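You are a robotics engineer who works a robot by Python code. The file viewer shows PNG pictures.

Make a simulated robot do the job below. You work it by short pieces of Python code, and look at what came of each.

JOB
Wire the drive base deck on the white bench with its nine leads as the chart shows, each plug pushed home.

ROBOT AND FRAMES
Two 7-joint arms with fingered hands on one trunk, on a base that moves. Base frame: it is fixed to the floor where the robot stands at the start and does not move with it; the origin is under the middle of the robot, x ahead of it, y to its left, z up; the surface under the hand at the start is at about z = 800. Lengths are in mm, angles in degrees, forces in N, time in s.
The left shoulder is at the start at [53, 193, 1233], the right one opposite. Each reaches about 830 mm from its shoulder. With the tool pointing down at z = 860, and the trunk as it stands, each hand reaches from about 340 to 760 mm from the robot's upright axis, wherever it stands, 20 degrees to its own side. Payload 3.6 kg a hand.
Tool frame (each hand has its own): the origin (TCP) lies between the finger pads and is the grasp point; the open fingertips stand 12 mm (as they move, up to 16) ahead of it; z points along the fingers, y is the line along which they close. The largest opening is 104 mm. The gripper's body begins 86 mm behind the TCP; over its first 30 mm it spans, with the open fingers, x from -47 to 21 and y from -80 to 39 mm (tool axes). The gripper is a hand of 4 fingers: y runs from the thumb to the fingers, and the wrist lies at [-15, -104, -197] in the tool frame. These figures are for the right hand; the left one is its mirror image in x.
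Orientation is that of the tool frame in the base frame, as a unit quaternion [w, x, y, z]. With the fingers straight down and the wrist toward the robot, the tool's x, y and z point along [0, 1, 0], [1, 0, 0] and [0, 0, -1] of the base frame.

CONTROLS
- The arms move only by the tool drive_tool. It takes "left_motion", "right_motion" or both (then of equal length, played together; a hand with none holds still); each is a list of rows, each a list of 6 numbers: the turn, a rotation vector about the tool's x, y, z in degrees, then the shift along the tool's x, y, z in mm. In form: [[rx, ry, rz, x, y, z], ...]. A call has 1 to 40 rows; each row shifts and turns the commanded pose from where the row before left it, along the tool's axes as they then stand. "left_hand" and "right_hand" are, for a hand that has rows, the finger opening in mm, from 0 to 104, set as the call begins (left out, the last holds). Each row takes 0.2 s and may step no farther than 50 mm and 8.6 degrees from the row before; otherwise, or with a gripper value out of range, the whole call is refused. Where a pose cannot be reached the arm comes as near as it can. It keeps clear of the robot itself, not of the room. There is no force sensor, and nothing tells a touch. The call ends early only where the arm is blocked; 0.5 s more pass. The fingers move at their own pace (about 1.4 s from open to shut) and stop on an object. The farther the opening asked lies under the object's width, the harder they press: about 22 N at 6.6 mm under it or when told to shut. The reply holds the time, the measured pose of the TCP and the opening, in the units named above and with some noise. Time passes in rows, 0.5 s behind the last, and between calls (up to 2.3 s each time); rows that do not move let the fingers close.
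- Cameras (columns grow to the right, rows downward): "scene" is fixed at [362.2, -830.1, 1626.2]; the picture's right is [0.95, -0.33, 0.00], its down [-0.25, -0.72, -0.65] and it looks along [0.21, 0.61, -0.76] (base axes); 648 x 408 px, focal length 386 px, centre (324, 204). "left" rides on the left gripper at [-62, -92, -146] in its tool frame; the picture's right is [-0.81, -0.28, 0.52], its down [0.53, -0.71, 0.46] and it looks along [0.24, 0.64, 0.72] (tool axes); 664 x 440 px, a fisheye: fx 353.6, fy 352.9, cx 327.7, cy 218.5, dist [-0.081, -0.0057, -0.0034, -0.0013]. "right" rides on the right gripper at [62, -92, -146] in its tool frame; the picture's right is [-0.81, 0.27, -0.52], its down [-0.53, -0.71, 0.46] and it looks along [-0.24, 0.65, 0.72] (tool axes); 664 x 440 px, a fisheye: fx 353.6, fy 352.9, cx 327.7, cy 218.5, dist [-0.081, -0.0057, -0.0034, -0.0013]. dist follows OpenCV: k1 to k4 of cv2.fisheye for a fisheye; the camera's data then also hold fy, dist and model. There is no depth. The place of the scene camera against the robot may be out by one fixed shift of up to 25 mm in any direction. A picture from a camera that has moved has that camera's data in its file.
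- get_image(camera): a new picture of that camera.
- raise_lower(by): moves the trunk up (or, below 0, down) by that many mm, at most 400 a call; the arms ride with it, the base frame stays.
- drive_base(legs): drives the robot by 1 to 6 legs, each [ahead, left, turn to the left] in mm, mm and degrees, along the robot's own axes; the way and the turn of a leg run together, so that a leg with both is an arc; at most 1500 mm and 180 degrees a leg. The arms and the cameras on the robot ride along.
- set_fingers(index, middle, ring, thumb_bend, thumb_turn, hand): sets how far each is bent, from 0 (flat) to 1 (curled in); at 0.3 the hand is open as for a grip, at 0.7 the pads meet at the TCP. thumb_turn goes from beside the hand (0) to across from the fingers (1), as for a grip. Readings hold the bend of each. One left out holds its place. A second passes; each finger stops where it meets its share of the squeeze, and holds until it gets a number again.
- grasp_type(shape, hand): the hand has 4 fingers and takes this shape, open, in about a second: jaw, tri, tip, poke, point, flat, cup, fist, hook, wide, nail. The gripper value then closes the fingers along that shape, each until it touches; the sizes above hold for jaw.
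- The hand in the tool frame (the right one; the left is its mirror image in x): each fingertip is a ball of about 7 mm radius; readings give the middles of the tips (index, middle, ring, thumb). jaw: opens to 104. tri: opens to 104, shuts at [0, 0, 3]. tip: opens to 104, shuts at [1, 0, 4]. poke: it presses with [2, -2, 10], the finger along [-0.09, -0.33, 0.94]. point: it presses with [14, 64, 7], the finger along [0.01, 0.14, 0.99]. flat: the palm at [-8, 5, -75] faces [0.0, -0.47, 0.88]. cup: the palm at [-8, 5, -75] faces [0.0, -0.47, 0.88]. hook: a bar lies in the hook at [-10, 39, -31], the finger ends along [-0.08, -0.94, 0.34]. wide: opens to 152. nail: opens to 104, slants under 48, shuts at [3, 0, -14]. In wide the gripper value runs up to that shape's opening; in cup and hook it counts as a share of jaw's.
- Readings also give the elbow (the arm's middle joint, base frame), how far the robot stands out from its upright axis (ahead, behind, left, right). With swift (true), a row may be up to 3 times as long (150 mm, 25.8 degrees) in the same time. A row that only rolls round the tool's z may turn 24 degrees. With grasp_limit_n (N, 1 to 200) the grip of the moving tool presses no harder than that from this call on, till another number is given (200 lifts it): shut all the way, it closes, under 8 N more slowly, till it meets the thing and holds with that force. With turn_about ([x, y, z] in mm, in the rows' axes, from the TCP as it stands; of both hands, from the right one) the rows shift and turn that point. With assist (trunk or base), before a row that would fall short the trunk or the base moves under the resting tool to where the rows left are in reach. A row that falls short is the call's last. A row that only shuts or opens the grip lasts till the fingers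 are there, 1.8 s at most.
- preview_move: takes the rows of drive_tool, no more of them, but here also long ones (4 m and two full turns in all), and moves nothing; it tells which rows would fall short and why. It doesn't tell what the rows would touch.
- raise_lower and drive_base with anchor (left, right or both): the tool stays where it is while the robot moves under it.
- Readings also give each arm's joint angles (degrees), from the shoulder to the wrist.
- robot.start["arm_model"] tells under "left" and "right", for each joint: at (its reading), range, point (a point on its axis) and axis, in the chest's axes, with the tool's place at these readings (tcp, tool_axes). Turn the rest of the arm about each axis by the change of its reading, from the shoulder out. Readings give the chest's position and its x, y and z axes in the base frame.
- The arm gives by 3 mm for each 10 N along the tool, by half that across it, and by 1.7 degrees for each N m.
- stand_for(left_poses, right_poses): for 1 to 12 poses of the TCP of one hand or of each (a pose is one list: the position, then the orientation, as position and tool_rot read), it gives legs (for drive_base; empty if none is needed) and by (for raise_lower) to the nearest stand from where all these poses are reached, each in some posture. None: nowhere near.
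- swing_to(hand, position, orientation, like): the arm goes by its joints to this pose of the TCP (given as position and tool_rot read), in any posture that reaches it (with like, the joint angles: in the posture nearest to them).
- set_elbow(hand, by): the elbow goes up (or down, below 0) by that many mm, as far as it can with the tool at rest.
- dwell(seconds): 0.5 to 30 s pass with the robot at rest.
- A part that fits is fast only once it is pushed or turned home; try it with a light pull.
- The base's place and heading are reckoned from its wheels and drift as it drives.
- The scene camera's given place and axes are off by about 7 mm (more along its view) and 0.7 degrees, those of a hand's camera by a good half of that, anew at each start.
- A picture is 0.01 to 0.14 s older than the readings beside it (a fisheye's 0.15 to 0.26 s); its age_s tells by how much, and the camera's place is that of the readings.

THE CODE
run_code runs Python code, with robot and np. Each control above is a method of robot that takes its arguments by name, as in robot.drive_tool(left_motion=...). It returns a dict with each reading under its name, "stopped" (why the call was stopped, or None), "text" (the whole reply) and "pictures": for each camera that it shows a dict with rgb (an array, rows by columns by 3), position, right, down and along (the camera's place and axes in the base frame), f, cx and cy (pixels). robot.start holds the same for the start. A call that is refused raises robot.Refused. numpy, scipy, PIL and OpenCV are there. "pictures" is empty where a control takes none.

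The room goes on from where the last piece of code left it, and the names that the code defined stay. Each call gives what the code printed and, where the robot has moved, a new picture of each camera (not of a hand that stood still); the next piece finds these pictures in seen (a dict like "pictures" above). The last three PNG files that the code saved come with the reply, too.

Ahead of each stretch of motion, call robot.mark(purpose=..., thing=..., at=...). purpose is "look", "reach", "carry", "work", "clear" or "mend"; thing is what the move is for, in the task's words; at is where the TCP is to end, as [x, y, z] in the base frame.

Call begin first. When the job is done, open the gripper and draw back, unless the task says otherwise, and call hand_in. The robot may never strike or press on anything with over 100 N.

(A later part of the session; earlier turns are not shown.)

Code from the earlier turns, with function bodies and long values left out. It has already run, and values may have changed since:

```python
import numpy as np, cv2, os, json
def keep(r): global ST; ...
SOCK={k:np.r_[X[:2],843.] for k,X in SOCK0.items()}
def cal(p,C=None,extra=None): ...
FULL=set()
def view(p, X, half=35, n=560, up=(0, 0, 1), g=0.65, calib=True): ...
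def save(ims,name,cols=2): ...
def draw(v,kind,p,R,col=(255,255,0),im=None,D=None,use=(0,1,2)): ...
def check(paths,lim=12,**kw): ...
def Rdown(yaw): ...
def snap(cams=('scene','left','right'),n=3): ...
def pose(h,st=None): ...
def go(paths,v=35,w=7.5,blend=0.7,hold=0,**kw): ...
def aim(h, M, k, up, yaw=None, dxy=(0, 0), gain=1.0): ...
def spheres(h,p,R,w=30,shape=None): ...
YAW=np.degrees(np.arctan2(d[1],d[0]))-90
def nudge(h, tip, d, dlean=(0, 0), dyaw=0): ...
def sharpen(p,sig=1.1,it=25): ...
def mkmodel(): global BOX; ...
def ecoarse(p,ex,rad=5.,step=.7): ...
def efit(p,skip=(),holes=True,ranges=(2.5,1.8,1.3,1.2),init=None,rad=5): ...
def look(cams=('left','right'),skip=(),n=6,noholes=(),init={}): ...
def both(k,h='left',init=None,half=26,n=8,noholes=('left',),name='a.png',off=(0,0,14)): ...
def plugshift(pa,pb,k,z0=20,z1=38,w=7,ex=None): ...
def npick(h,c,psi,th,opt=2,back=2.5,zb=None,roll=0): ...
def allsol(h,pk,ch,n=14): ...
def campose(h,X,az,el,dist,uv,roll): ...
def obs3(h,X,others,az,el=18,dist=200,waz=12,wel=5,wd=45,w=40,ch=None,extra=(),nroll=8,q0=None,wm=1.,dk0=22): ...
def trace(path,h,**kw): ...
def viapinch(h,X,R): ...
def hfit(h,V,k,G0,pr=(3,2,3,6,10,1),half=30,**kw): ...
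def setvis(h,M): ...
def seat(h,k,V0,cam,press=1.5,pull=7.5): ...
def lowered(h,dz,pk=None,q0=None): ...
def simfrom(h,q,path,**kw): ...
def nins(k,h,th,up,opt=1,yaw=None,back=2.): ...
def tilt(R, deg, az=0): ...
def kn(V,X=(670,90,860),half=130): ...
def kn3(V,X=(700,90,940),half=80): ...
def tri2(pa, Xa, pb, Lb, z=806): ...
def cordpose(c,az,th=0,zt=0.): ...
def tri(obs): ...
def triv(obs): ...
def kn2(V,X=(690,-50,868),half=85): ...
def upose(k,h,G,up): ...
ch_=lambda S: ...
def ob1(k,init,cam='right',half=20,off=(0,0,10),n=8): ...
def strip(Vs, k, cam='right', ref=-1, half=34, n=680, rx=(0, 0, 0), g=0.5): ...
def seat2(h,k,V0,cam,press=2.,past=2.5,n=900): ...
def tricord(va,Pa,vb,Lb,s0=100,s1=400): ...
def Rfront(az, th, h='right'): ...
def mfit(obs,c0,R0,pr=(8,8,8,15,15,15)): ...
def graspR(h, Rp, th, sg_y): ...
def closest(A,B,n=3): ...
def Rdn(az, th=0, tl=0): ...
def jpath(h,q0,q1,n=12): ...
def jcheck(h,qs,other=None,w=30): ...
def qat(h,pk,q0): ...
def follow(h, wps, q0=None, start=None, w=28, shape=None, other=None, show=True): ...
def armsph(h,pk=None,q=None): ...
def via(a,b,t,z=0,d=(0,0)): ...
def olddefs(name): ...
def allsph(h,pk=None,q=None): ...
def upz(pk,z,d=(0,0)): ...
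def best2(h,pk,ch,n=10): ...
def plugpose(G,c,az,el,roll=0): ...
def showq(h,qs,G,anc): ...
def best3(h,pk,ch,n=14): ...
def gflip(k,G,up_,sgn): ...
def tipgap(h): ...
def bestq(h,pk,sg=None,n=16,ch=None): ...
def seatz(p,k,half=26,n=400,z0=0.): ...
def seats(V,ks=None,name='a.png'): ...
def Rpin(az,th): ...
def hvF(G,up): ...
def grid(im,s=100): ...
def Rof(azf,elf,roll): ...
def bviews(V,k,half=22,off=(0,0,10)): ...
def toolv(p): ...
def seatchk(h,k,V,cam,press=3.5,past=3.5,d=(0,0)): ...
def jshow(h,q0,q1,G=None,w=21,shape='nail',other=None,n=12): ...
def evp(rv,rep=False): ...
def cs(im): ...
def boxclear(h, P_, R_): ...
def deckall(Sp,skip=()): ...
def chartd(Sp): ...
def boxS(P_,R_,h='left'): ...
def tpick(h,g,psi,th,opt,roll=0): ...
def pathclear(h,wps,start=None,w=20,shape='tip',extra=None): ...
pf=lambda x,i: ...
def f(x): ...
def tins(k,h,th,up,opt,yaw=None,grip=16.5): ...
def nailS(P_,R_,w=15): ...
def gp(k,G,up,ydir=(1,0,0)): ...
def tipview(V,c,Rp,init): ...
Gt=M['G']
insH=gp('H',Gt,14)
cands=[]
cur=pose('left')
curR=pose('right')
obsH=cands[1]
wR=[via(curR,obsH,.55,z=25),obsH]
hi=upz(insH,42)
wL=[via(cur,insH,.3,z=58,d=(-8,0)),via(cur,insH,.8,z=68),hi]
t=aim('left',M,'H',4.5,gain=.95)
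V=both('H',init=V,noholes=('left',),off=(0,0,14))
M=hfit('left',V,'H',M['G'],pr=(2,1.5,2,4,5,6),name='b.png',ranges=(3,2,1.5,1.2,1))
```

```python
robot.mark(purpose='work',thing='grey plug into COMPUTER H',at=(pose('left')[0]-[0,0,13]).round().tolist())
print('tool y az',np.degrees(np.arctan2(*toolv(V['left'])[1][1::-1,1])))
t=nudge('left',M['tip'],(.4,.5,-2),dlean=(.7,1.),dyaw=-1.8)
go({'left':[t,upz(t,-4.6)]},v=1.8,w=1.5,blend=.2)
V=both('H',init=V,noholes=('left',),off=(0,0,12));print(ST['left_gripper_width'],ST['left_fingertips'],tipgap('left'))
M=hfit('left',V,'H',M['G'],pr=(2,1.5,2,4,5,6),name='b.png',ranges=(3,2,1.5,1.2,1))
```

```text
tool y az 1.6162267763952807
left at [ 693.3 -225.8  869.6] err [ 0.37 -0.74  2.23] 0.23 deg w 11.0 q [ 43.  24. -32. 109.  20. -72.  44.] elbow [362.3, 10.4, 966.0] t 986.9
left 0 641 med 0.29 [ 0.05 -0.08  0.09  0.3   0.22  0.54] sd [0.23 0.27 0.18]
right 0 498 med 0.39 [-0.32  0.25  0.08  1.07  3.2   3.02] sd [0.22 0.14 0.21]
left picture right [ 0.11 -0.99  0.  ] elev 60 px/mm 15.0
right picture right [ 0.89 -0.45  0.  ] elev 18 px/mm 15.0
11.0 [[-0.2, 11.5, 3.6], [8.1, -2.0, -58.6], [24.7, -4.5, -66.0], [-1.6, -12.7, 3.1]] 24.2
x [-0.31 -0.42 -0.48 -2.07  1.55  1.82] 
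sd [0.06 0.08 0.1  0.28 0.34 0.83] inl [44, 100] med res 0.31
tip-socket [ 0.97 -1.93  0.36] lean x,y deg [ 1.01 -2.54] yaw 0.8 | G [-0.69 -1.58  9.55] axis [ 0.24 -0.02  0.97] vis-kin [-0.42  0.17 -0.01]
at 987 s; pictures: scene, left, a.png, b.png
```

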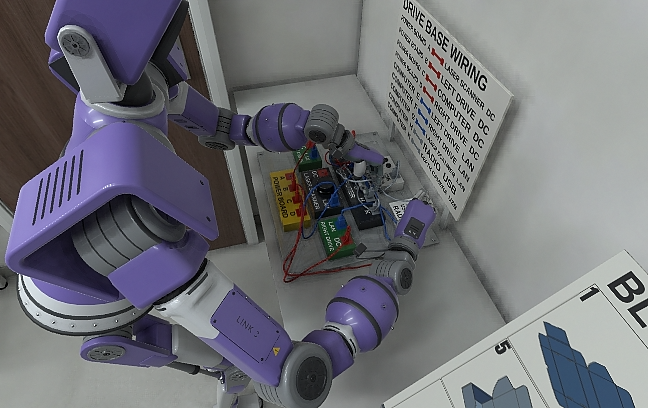

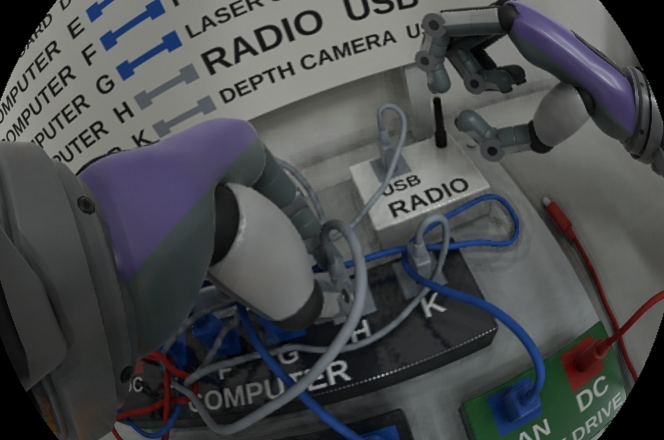

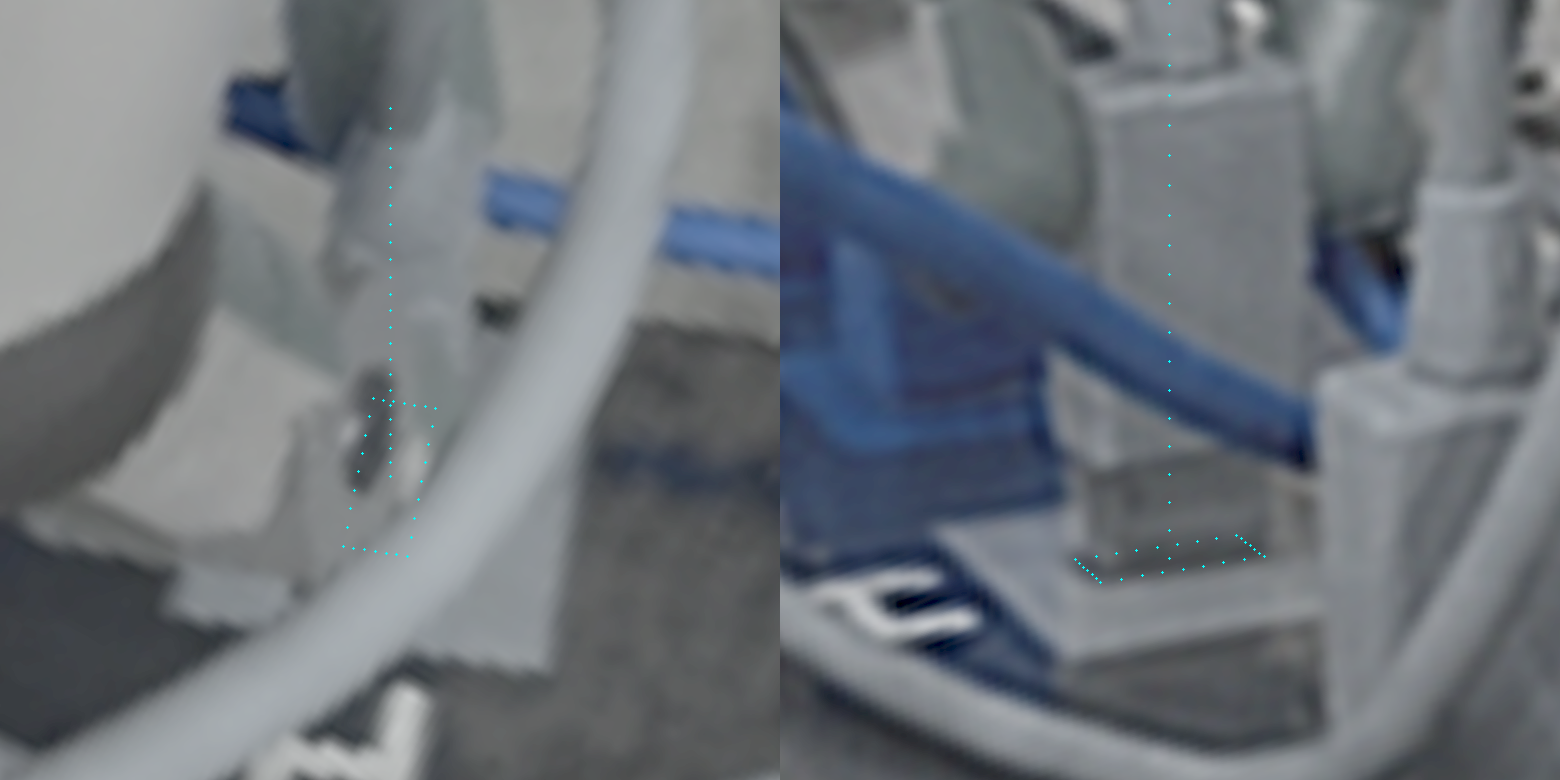

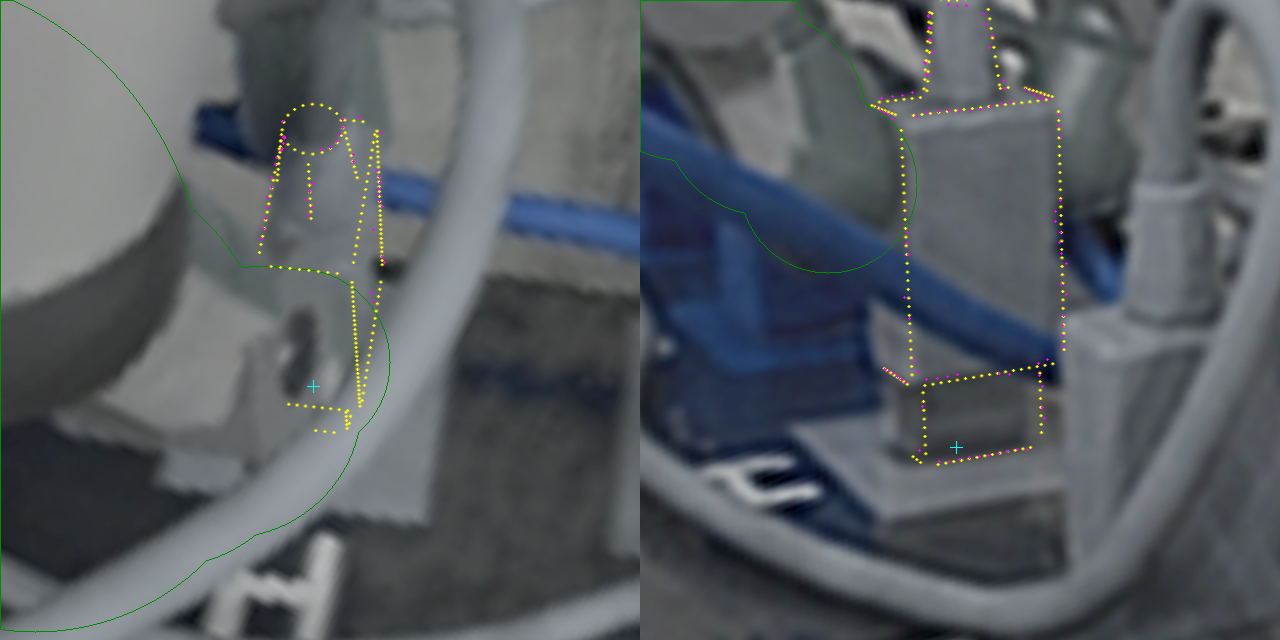

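```python
P_,R_=pose('left');go({'left':[(P_+[0,.3,2.6],R_),(P_+[0,1.2,2.6],R_),(P_+[0,1.2,-1.4],R_)]},v=1.7,blend=.1)
V=both('H',init=V,noholes=('left',),off=(0,0,12));print(ST['left_gripper_width'],ST['left_fingertips'],tipgap('left'))
```

```text
left at [ 692.8 -224.7  867.7] err [-0.13 -0.84  1.73] 0.20 deg w 11.1 q [ 43.  24. -32. 109.  20. -72.  44.] elbow [364.1, 13.8, 968.3] t 988.2
left 0 641 med 0.29 [ 0.08 -0.07  0.02  0.06 -0.19  0.49] sd [0.23 0.27 0.18]
right 0 488 med 0.39 [-0.29  0.26  0.11  1.27  3.15  3.1 ] sd [0.22 0.15 0.2 ]
left picture right [ 0.1 -1.   0. ] elev 59 px/mm 15.0
right picture right [ 0.89 -0.45  0.  ] elev 18 px/mm 15.0
11.1 [[-0.2, 11.5, 3.6], [8.1, -2.0, -58.6], [24.7, -4.5, -66.0], [-1.6, -12.7, 3.1]] 24.2
at 988 s; pictures: scene, a.png
```

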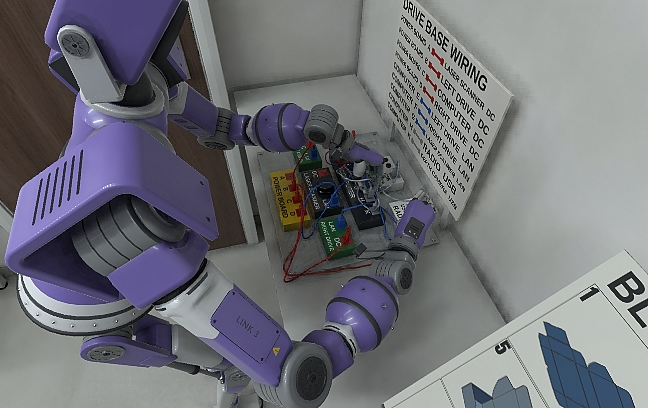

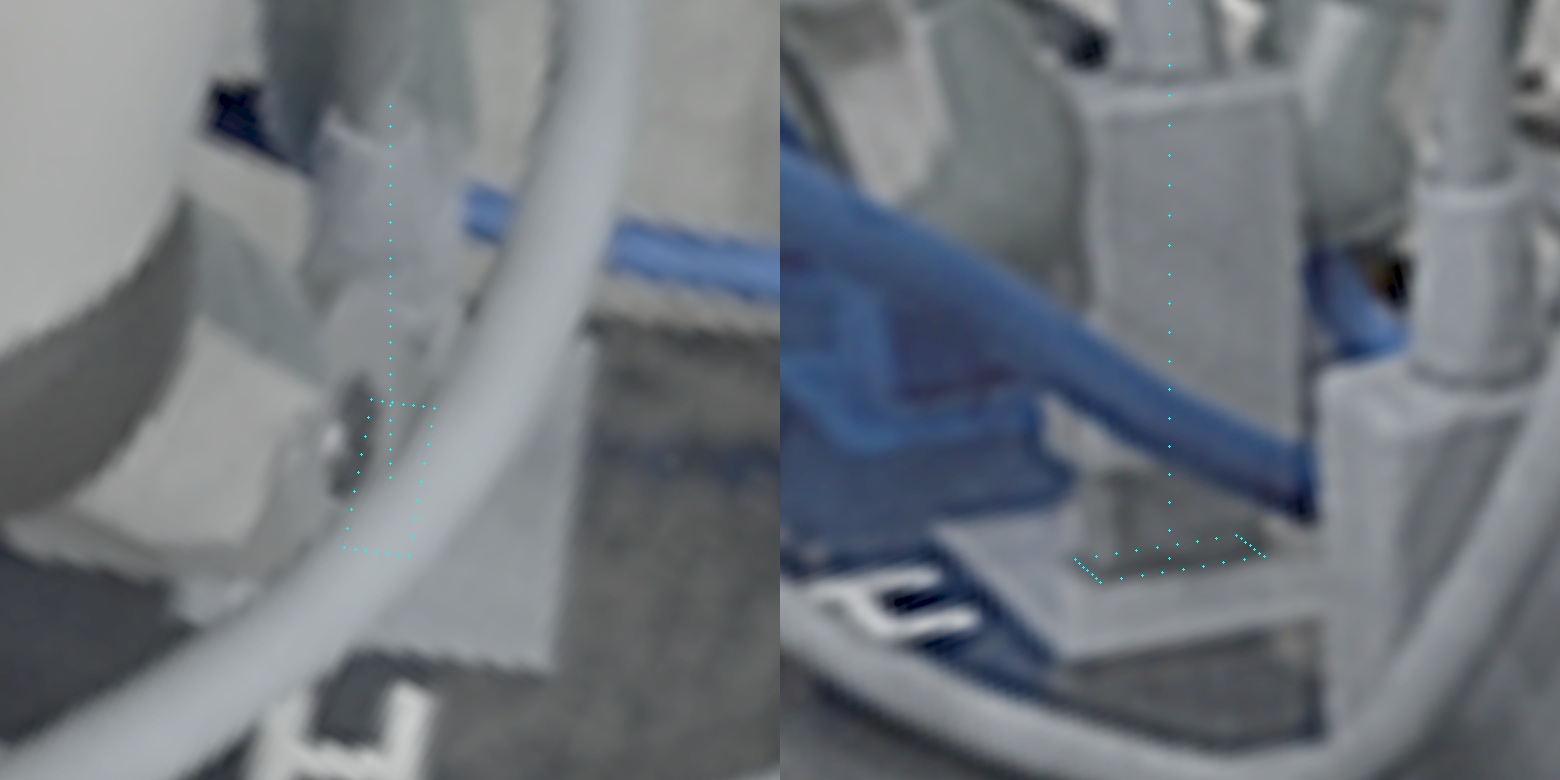

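```python
P_,R_=pose('left');go({'left':[(P_+[0,0,-3.5],R_)]},v=1.3,grasp_limit_n=17,hold=1)
V=both('H',init=V,noholes=('left',),off=(0,0,12));print(ST['left_gripper_width'],ST['left_fingertips'],tipgap('left'))
```

```text
left at [ 692.6 -225.4  866.7] err [-0.33 -1.54  4.23] 0.32 deg w 9.9 q [ 43.  24. -32. 109.  20. -71.  44.] elbow [355.6, 11.7, 965.7] t 989.6
left 0 652 med 0.29 [ 0.03 -0.16  0.05  0.16 -0.44 -0.47] sd [0.22 0.26 0.18]
right 0 477 med 0.39 [-0.26  0.27  0.12  1.19  2.99  2.96] sd [0.22 0.15 0.21]
left picture right [ 0.09 -1.    0.  ] elev 59 px/mm 15.0
right picture right [ 0.89 -0.45  0.  ] elev 18 px/mm 15.0
9.9 [[-3.0, 12.2, 4.3], [8.1, -2.0, -58.6], [24.7, -4.5, -66.0], [0.0, -13.0, 3.2]] 25.4
at 990 s; pictures: scene, a.png
```

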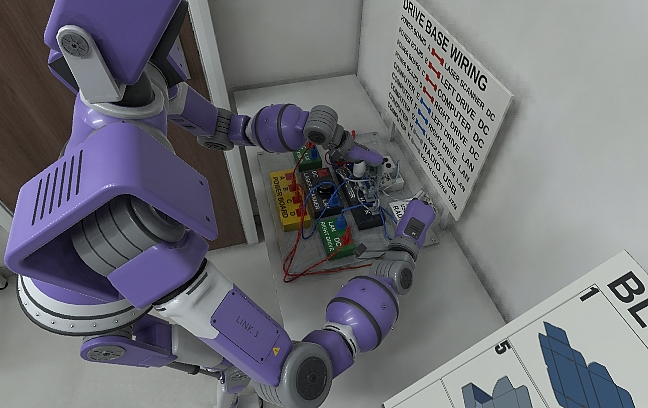

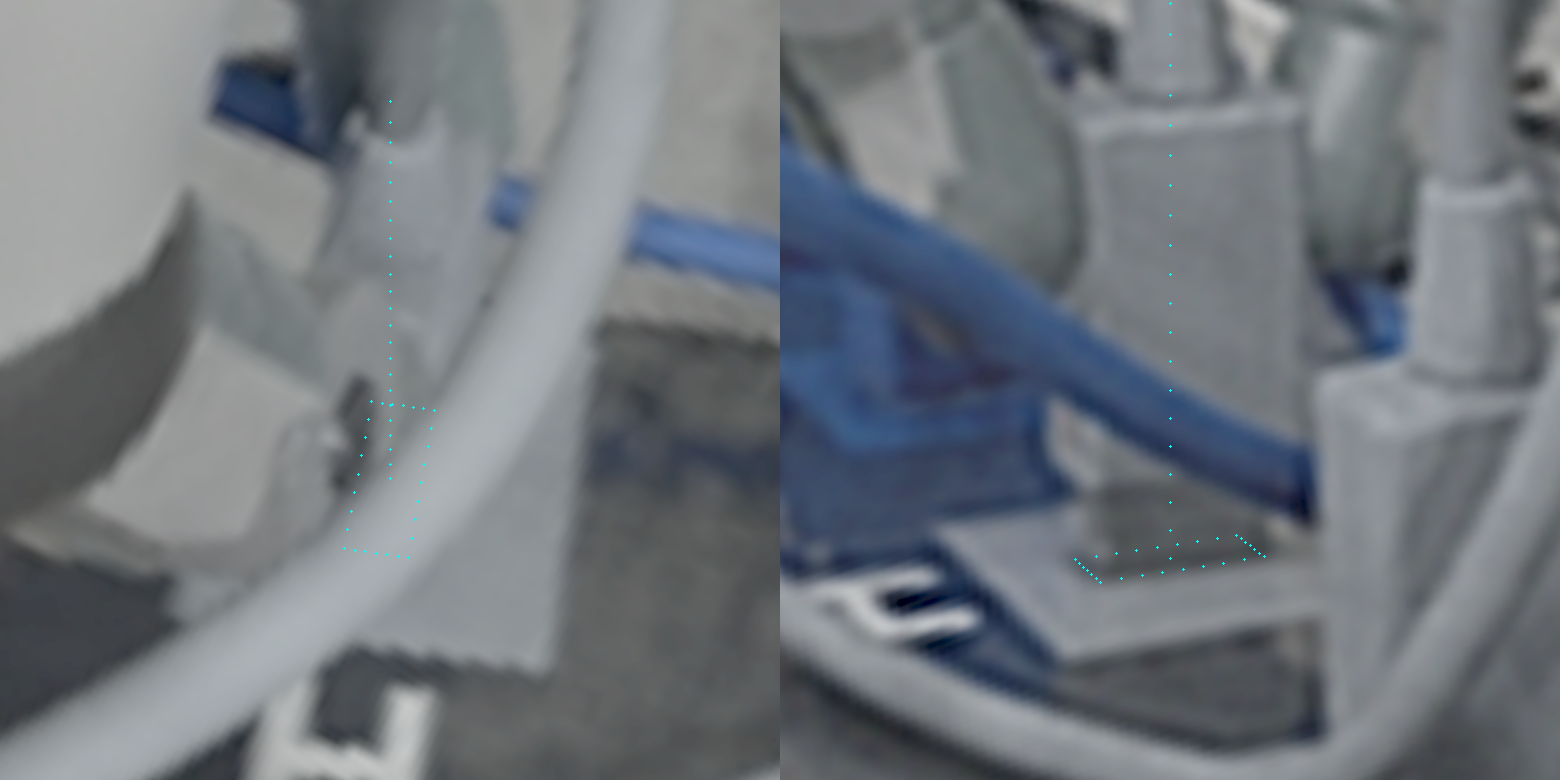

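```python
t=nudge('left',SOCK['H']+[0,0,10],(0,.5,-1.),dyaw=2.3)
go({'left':[t,upz(t,-2.5)]},v=1.2,w=1.2,blend=.2,hold=1)
V=both('H',init=V,noholes=('left',),off=(0,0,12));print(ST['left_gripper_width'],ST['left_fingertips'],tipgap('left'))
```

```text
left at [ 693.2 -225.   864.4] err [ 0.43 -1.72  5.43] 0.59 deg w 9.9 q [ 42.  24. -32. 109.  17. -72.  46.] elbow [359.2, 8.7, 965.6] t 990.9
left 0 636 med 0.30 [ 0.04 -0.02  0.01  0.28  0.04  0.4 ] sd [0.22 0.29 0.18]
right 0 478 med 0.40 [-0.32  0.31  0.08  1.2   3.23  3.29] sd [0.22 0.15 0.21]
left picture right [ 0.12 -0.99  0.  ] elev 58 px/mm 15.0
right picture right [ 0.89 -0.45  0.  ] elev 18 px/mm 15.0
9.9 [[-3.0, 12.2, 4.3], [8.1, -2.0, -58.6], [24.7, -4.5, -66.0], [0.0, -13.0, 3.2]] 25.4
at 991 s; pictures: scene, a.png
```

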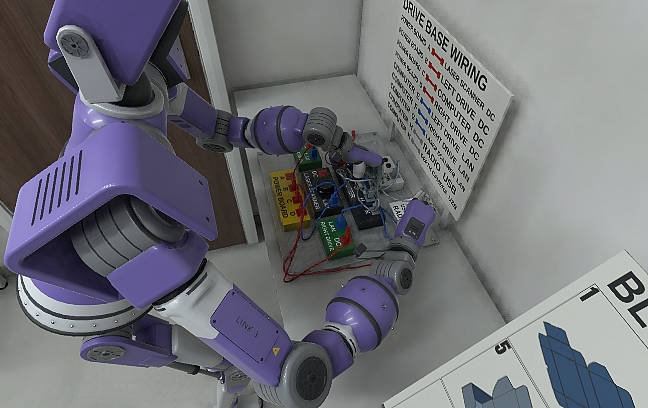

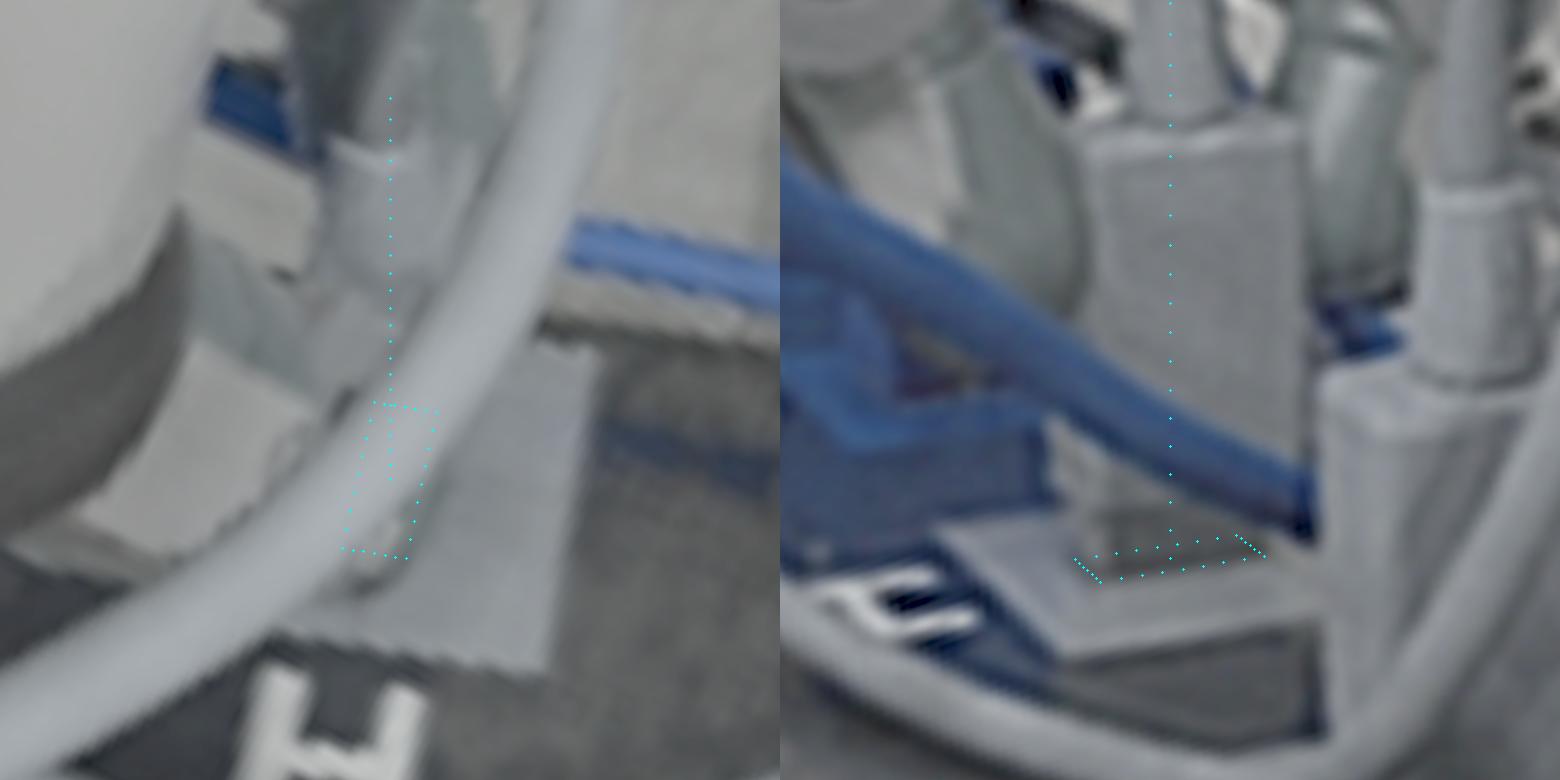

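```python
P_,R_=pose('left');go({'left':[(P_+[0,.3,-4.8],R_)]},v=1.3,hold=1)
V=both('H',init=V,noholes=('left',),off=(0,0,12));print(ST['left_gripper_width'],ST['left_fingertips'],tipgap('left'))
```

```text
left at [ 693.5 -223.6  861.2] err [ 0.73 -0.62  7.03] 0.63 deg w 9.8 q [ 42.  24. -32. 109.  17. -71.  46.] elbow [355.1, 5.8, 961.3] t 992.4
left 0 643 med 0.29 [ 0.1  -0.06  0.04 -0.29 -0.13 -0.09] sd [0.21 0.28 0.18]
right 0 472 med 0.36 [-0.31  0.35  0.09  0.77  2.67  3.3 ] sd [0.22 0.15 0.2 ]
left picture right [ 0.12 -0.99  0.  ] elev 58 px/mm 15.0
right picture right [ 0.89 -0.45  0.  ] elev 18 px/mm 15.0
9.8 [[-3.0, 12.2, 4.3], [8.1, -2.0, -58.6], [25.0, -4.2, -68.2], [0.0, -13.0, 3.2]] 25.4
at 997 s; pictures: scene, left, a.png
```

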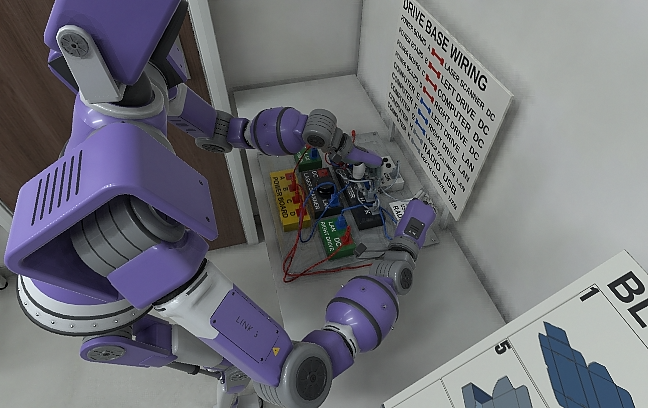

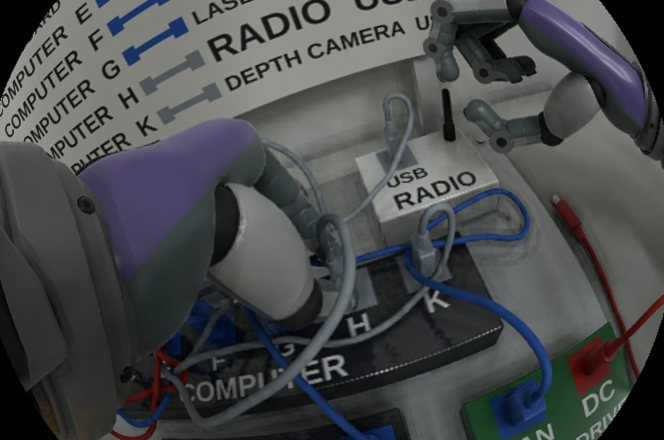

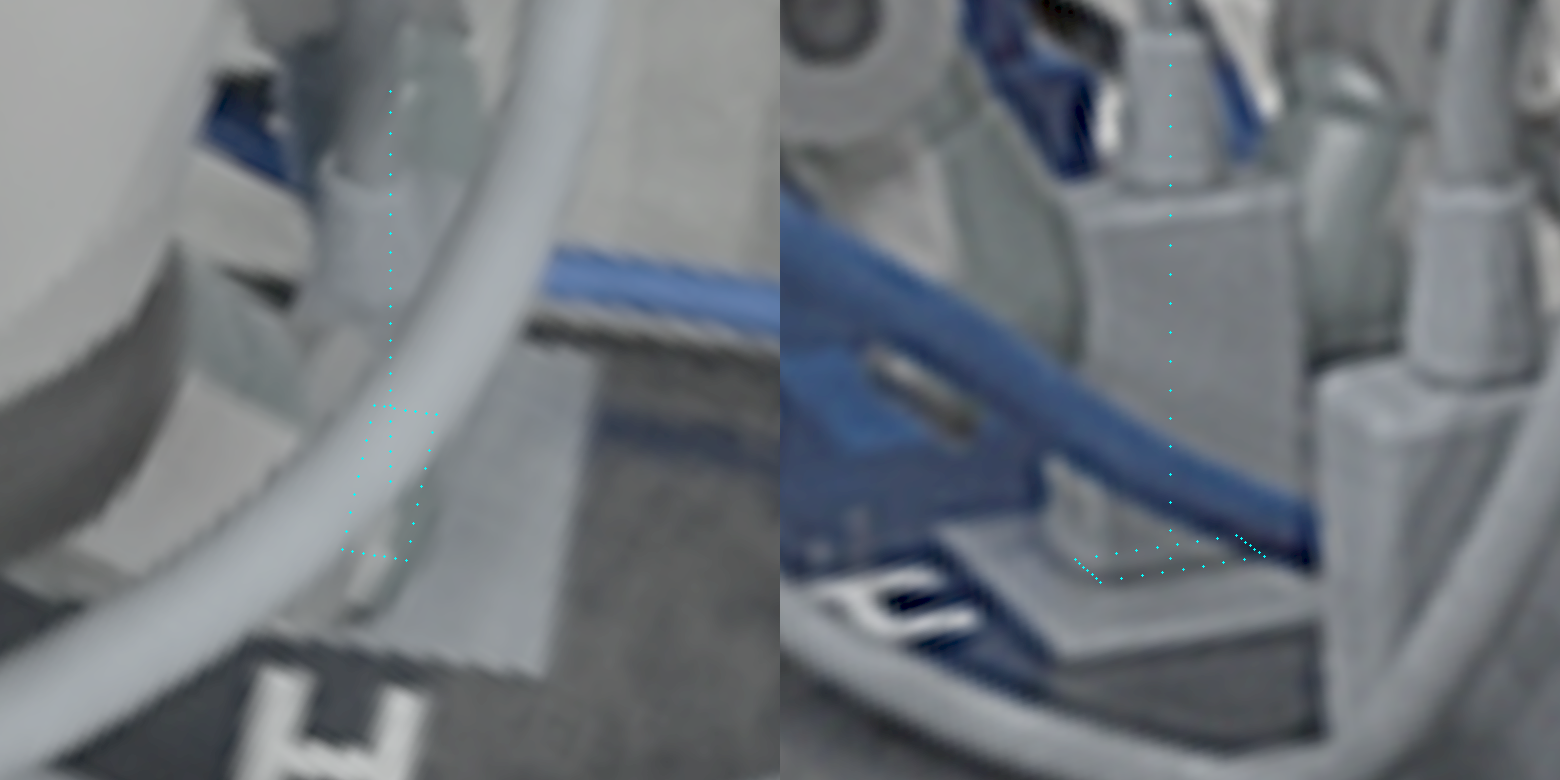

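```python
Va,Vb=seatchk('left','H',V,'right',press=2.5,past=2.5)
```

```text
left at [ 693.5 -223.9  858.6] err [ 0.73 -0.92  6.93] 0.71 deg w 9.8 q [ 42.  24. -32. 108.  17. -70.  46.] elbow [355.1, 5.8, 961.3] t 997.7
right 0 476 med 0.39 [-0.24  0.32  0.08  0.59  2.53  3.12] sd [0.22 0.15 0.21]
pressed [0.03 0.07 1.05] [[-3.0, 12.2, 4.3], [8.1, -2.0, -58.6], [25.0, -4.2, -68.2], [0.0, -13.0, 3.2]]
left at [ 693.1 -224.8  861.3] err [ 0.33 -1.82  0.2 ] 0.34 deg w 8.9 q [ 42.  24. -32. 109.  17. -72.  46.] elbow [356.5, 8.3, 961.8] t 1001.5
right 0 474 med 0.40 [-0.25  0.35  0.05  0.67  3.56  2.46] sd [0.23 0.16 0.21]
pulled [ 0.2  -0.09  0.03] [[-3.0, 12.2, 4.3], [8.1, -2.0, -58.6], [25.0, -4.2, -68.2], [0.0, -13.0, 3.2]]
at 1002 s; pictures: scene, a.png
```

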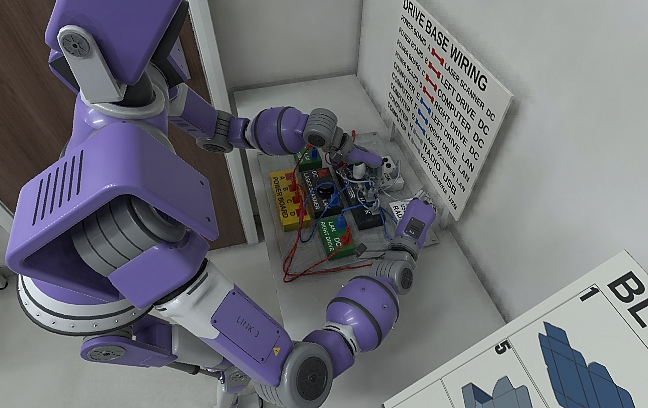

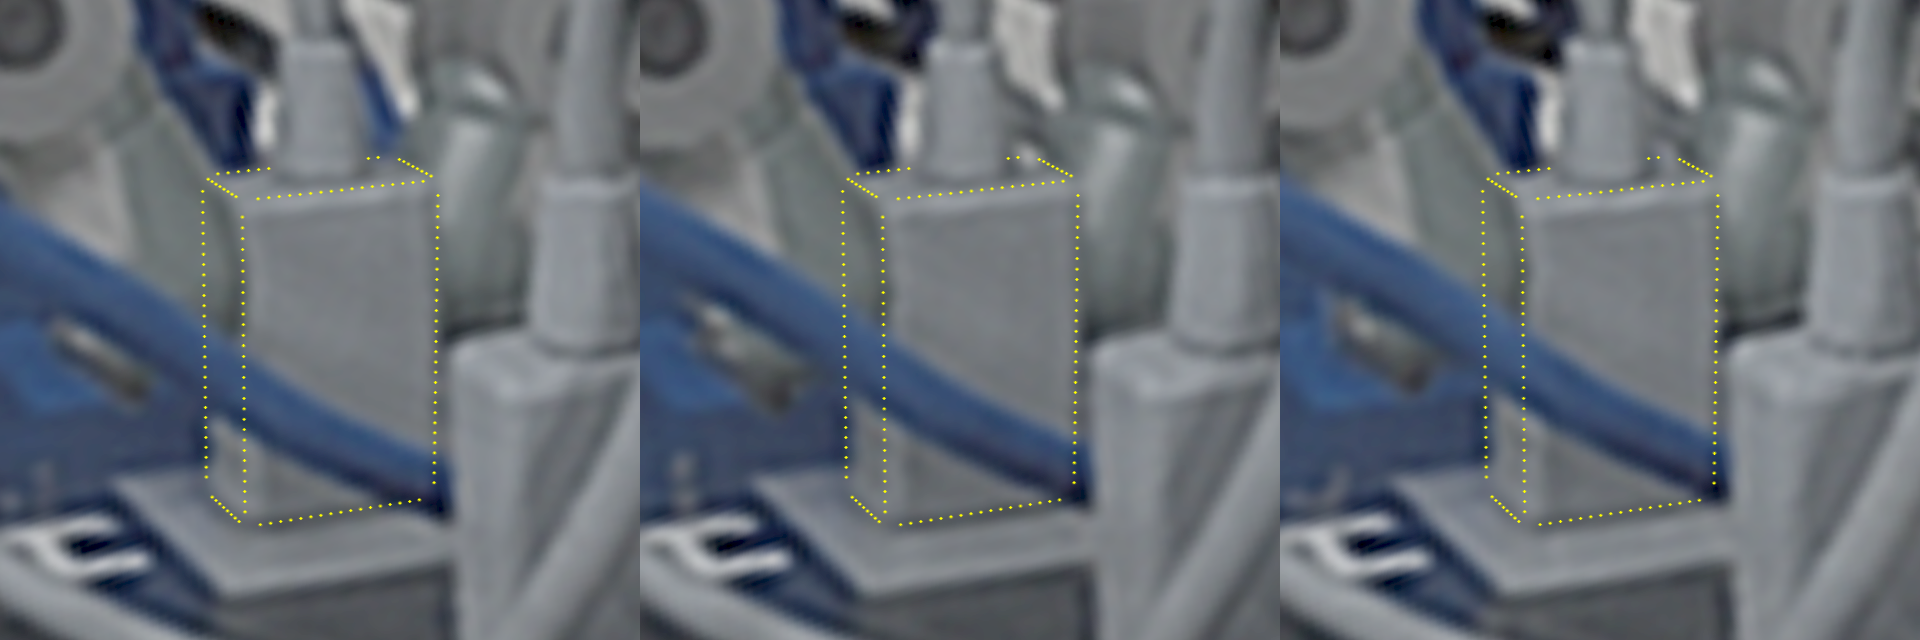

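```python
P_,R_=pose('left');go({'left':[(P_+[0,.5,2.2],R_)]},v=3,hold=1)
Vc=look(('right',),skip=('H',),n=8,init={'right':V['right']['pnp']});x,_=seatz(Vc['right'],'H');print(x)
ims=[]
for W in (Va,Vc):
    p=sharpen(W['right'],1.,12);v=view(cal(p,extra=p['pnp']),SOCK['H']+[0,0,15],24,640,calib=False,g=.5);ims.append(draw(v,'USB',SOCK['H']+[0,0,13.5],Rdown(YAW),use=(0,)))
save(ims,'a.png')
```

```text
left at [ 692.5 -223.3  861.8] err [-0.27 -0.82 -1.5 ] 0.31 deg w 8.7 q [ 42.  24. -32. 109.  17. -72.  46.] elbow [356.5, 8.3, 961.8] t 1002.4
right 0 475 med 0.40 [-0.3   0.34  0.04  0.68  3.47  2.74] sd [0.22 0.15 0.2 ]
[0.1  0.05 1.25]
at 1002 s; pictures: scene, a.png
```

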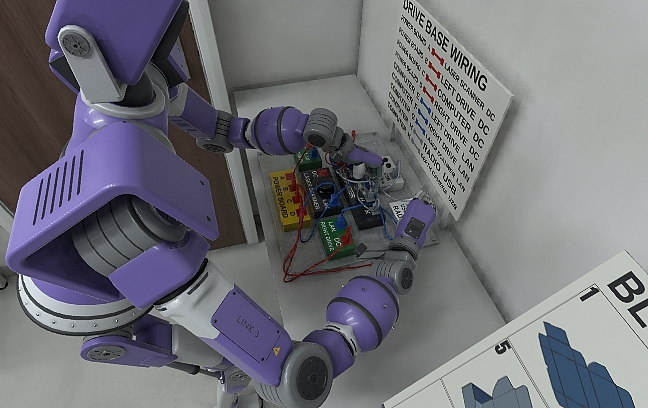

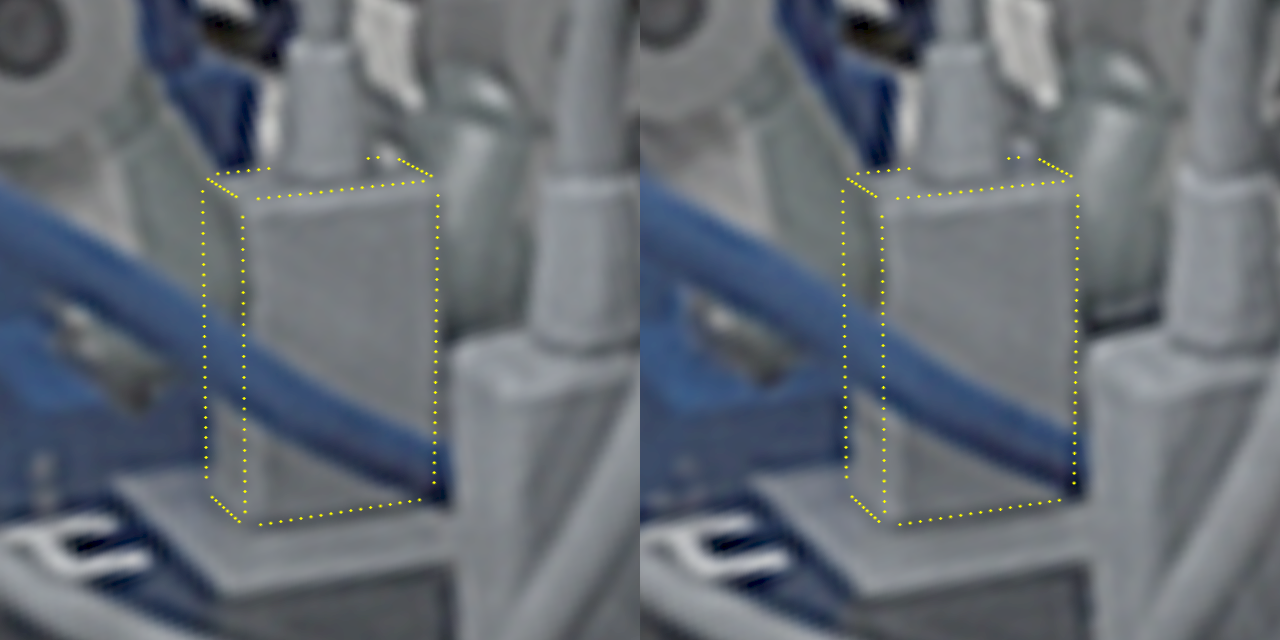

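```python
FULL.add('H');mkmodel();Vs=snap(n=6)
save([view(Vs['right'],[675,-205,895],85,900,g=.6),view(Vs['scene'],[670,-190,890],110,900,g=.8)],'a.png')
```

```text
at 1002 s; pictures: a.png
```

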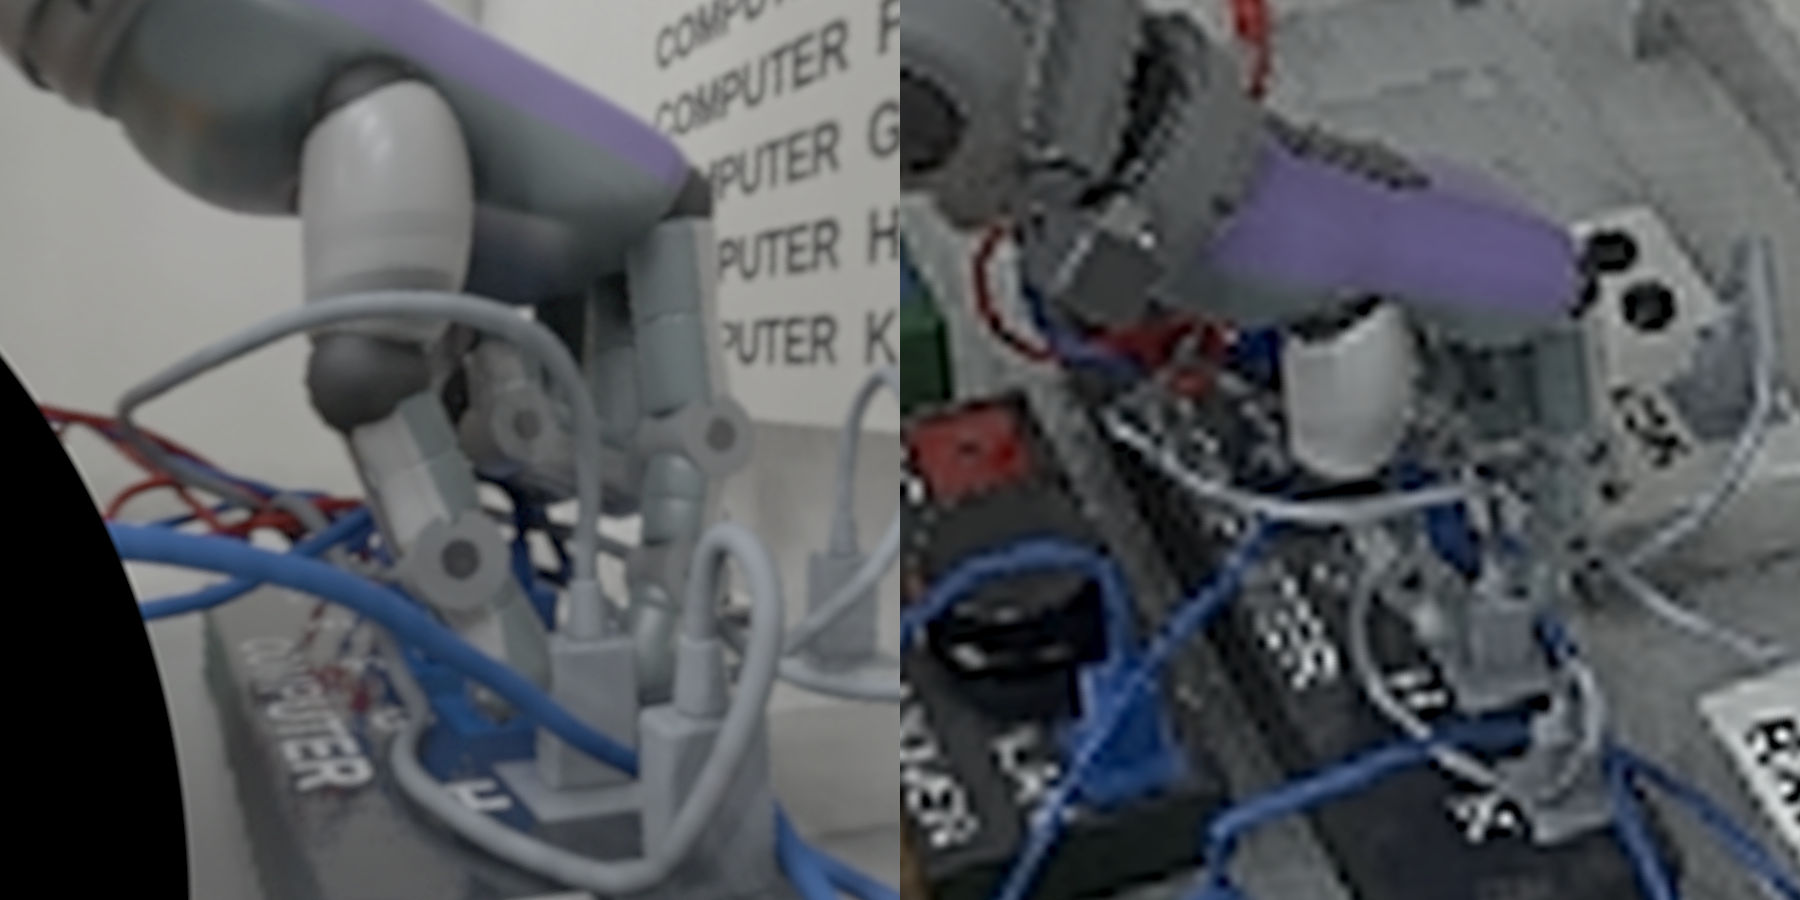

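```python
robot.mark(purpose='clear',thing='grey plug in COMPUTER H',at=[695,-190,950])
P_,R_=pose('left');go({'left':[(P_+[0,0,-1.5],R_)]},v=3,hold=2,left_hand=23,grasp_limit_n=200)
cur=pose('left');go({'left':[upz(cur,25,(0,5)),upz(cur,60,(2,18)),upz(cur,90,(4,36))]},v=17)
V19=look(n=8,noholes=('left','right'),init={c:V[c]['pnp'] for c in V});print(seats(V19,['H','RAD','K','DEP','G','F']))
```

```text
left at [ 694.3 -223.3  864.9] err [ 1.53 -0.82  3.1 ] 0.46 deg w 24.2 q [ 42.  24. -32. 109.  17. -72.  46.] elbow [357.2, 7.2, 964.2] t 1004.5
left at [ 698.5 -187.7  951.5] err [ 1.73 -1.22 -0.3 ] 0.44 deg w 24.1 q [ 49.  28. -26. 117.  28. -84.  45.] elbow [385.8, 35.6, 992.3] t 1006.6
left 0 600 med 0.24 [ 0.01 -0.04  0.   -0.19  0.16 -0.55] sd [0.45 0.4  0.24]
right 0 495 med 0.45 [-0.2   0.26  0.03  0.95  3.93  2.8 ] sd [0.23 0.14 0.22]
H left [-0.01 -0.03 -0.18] dist 282 el 71
RAD left [-0.11 -0.23 -0.01] dist 333 el 53
K left [-0.04 -0.04  0.06] dist 287 el 67
H right [ 0.03 -0.06  0.18] dist 215 el 19
RAD right [-0.13  0.18  0.53] dist 230 el 18
K right [-0.38  0.29  0.86] dist 178 el 23
DEP right [-0.31  0.24 -0.32] dist 312 el 13
G right [ 0.2  -0.1   2.02] dist 253 el 16
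F right [-0.08  0.02  0.85] dist 294 el 14
None
at 1007 s; pictures: scene, left, a.png
```

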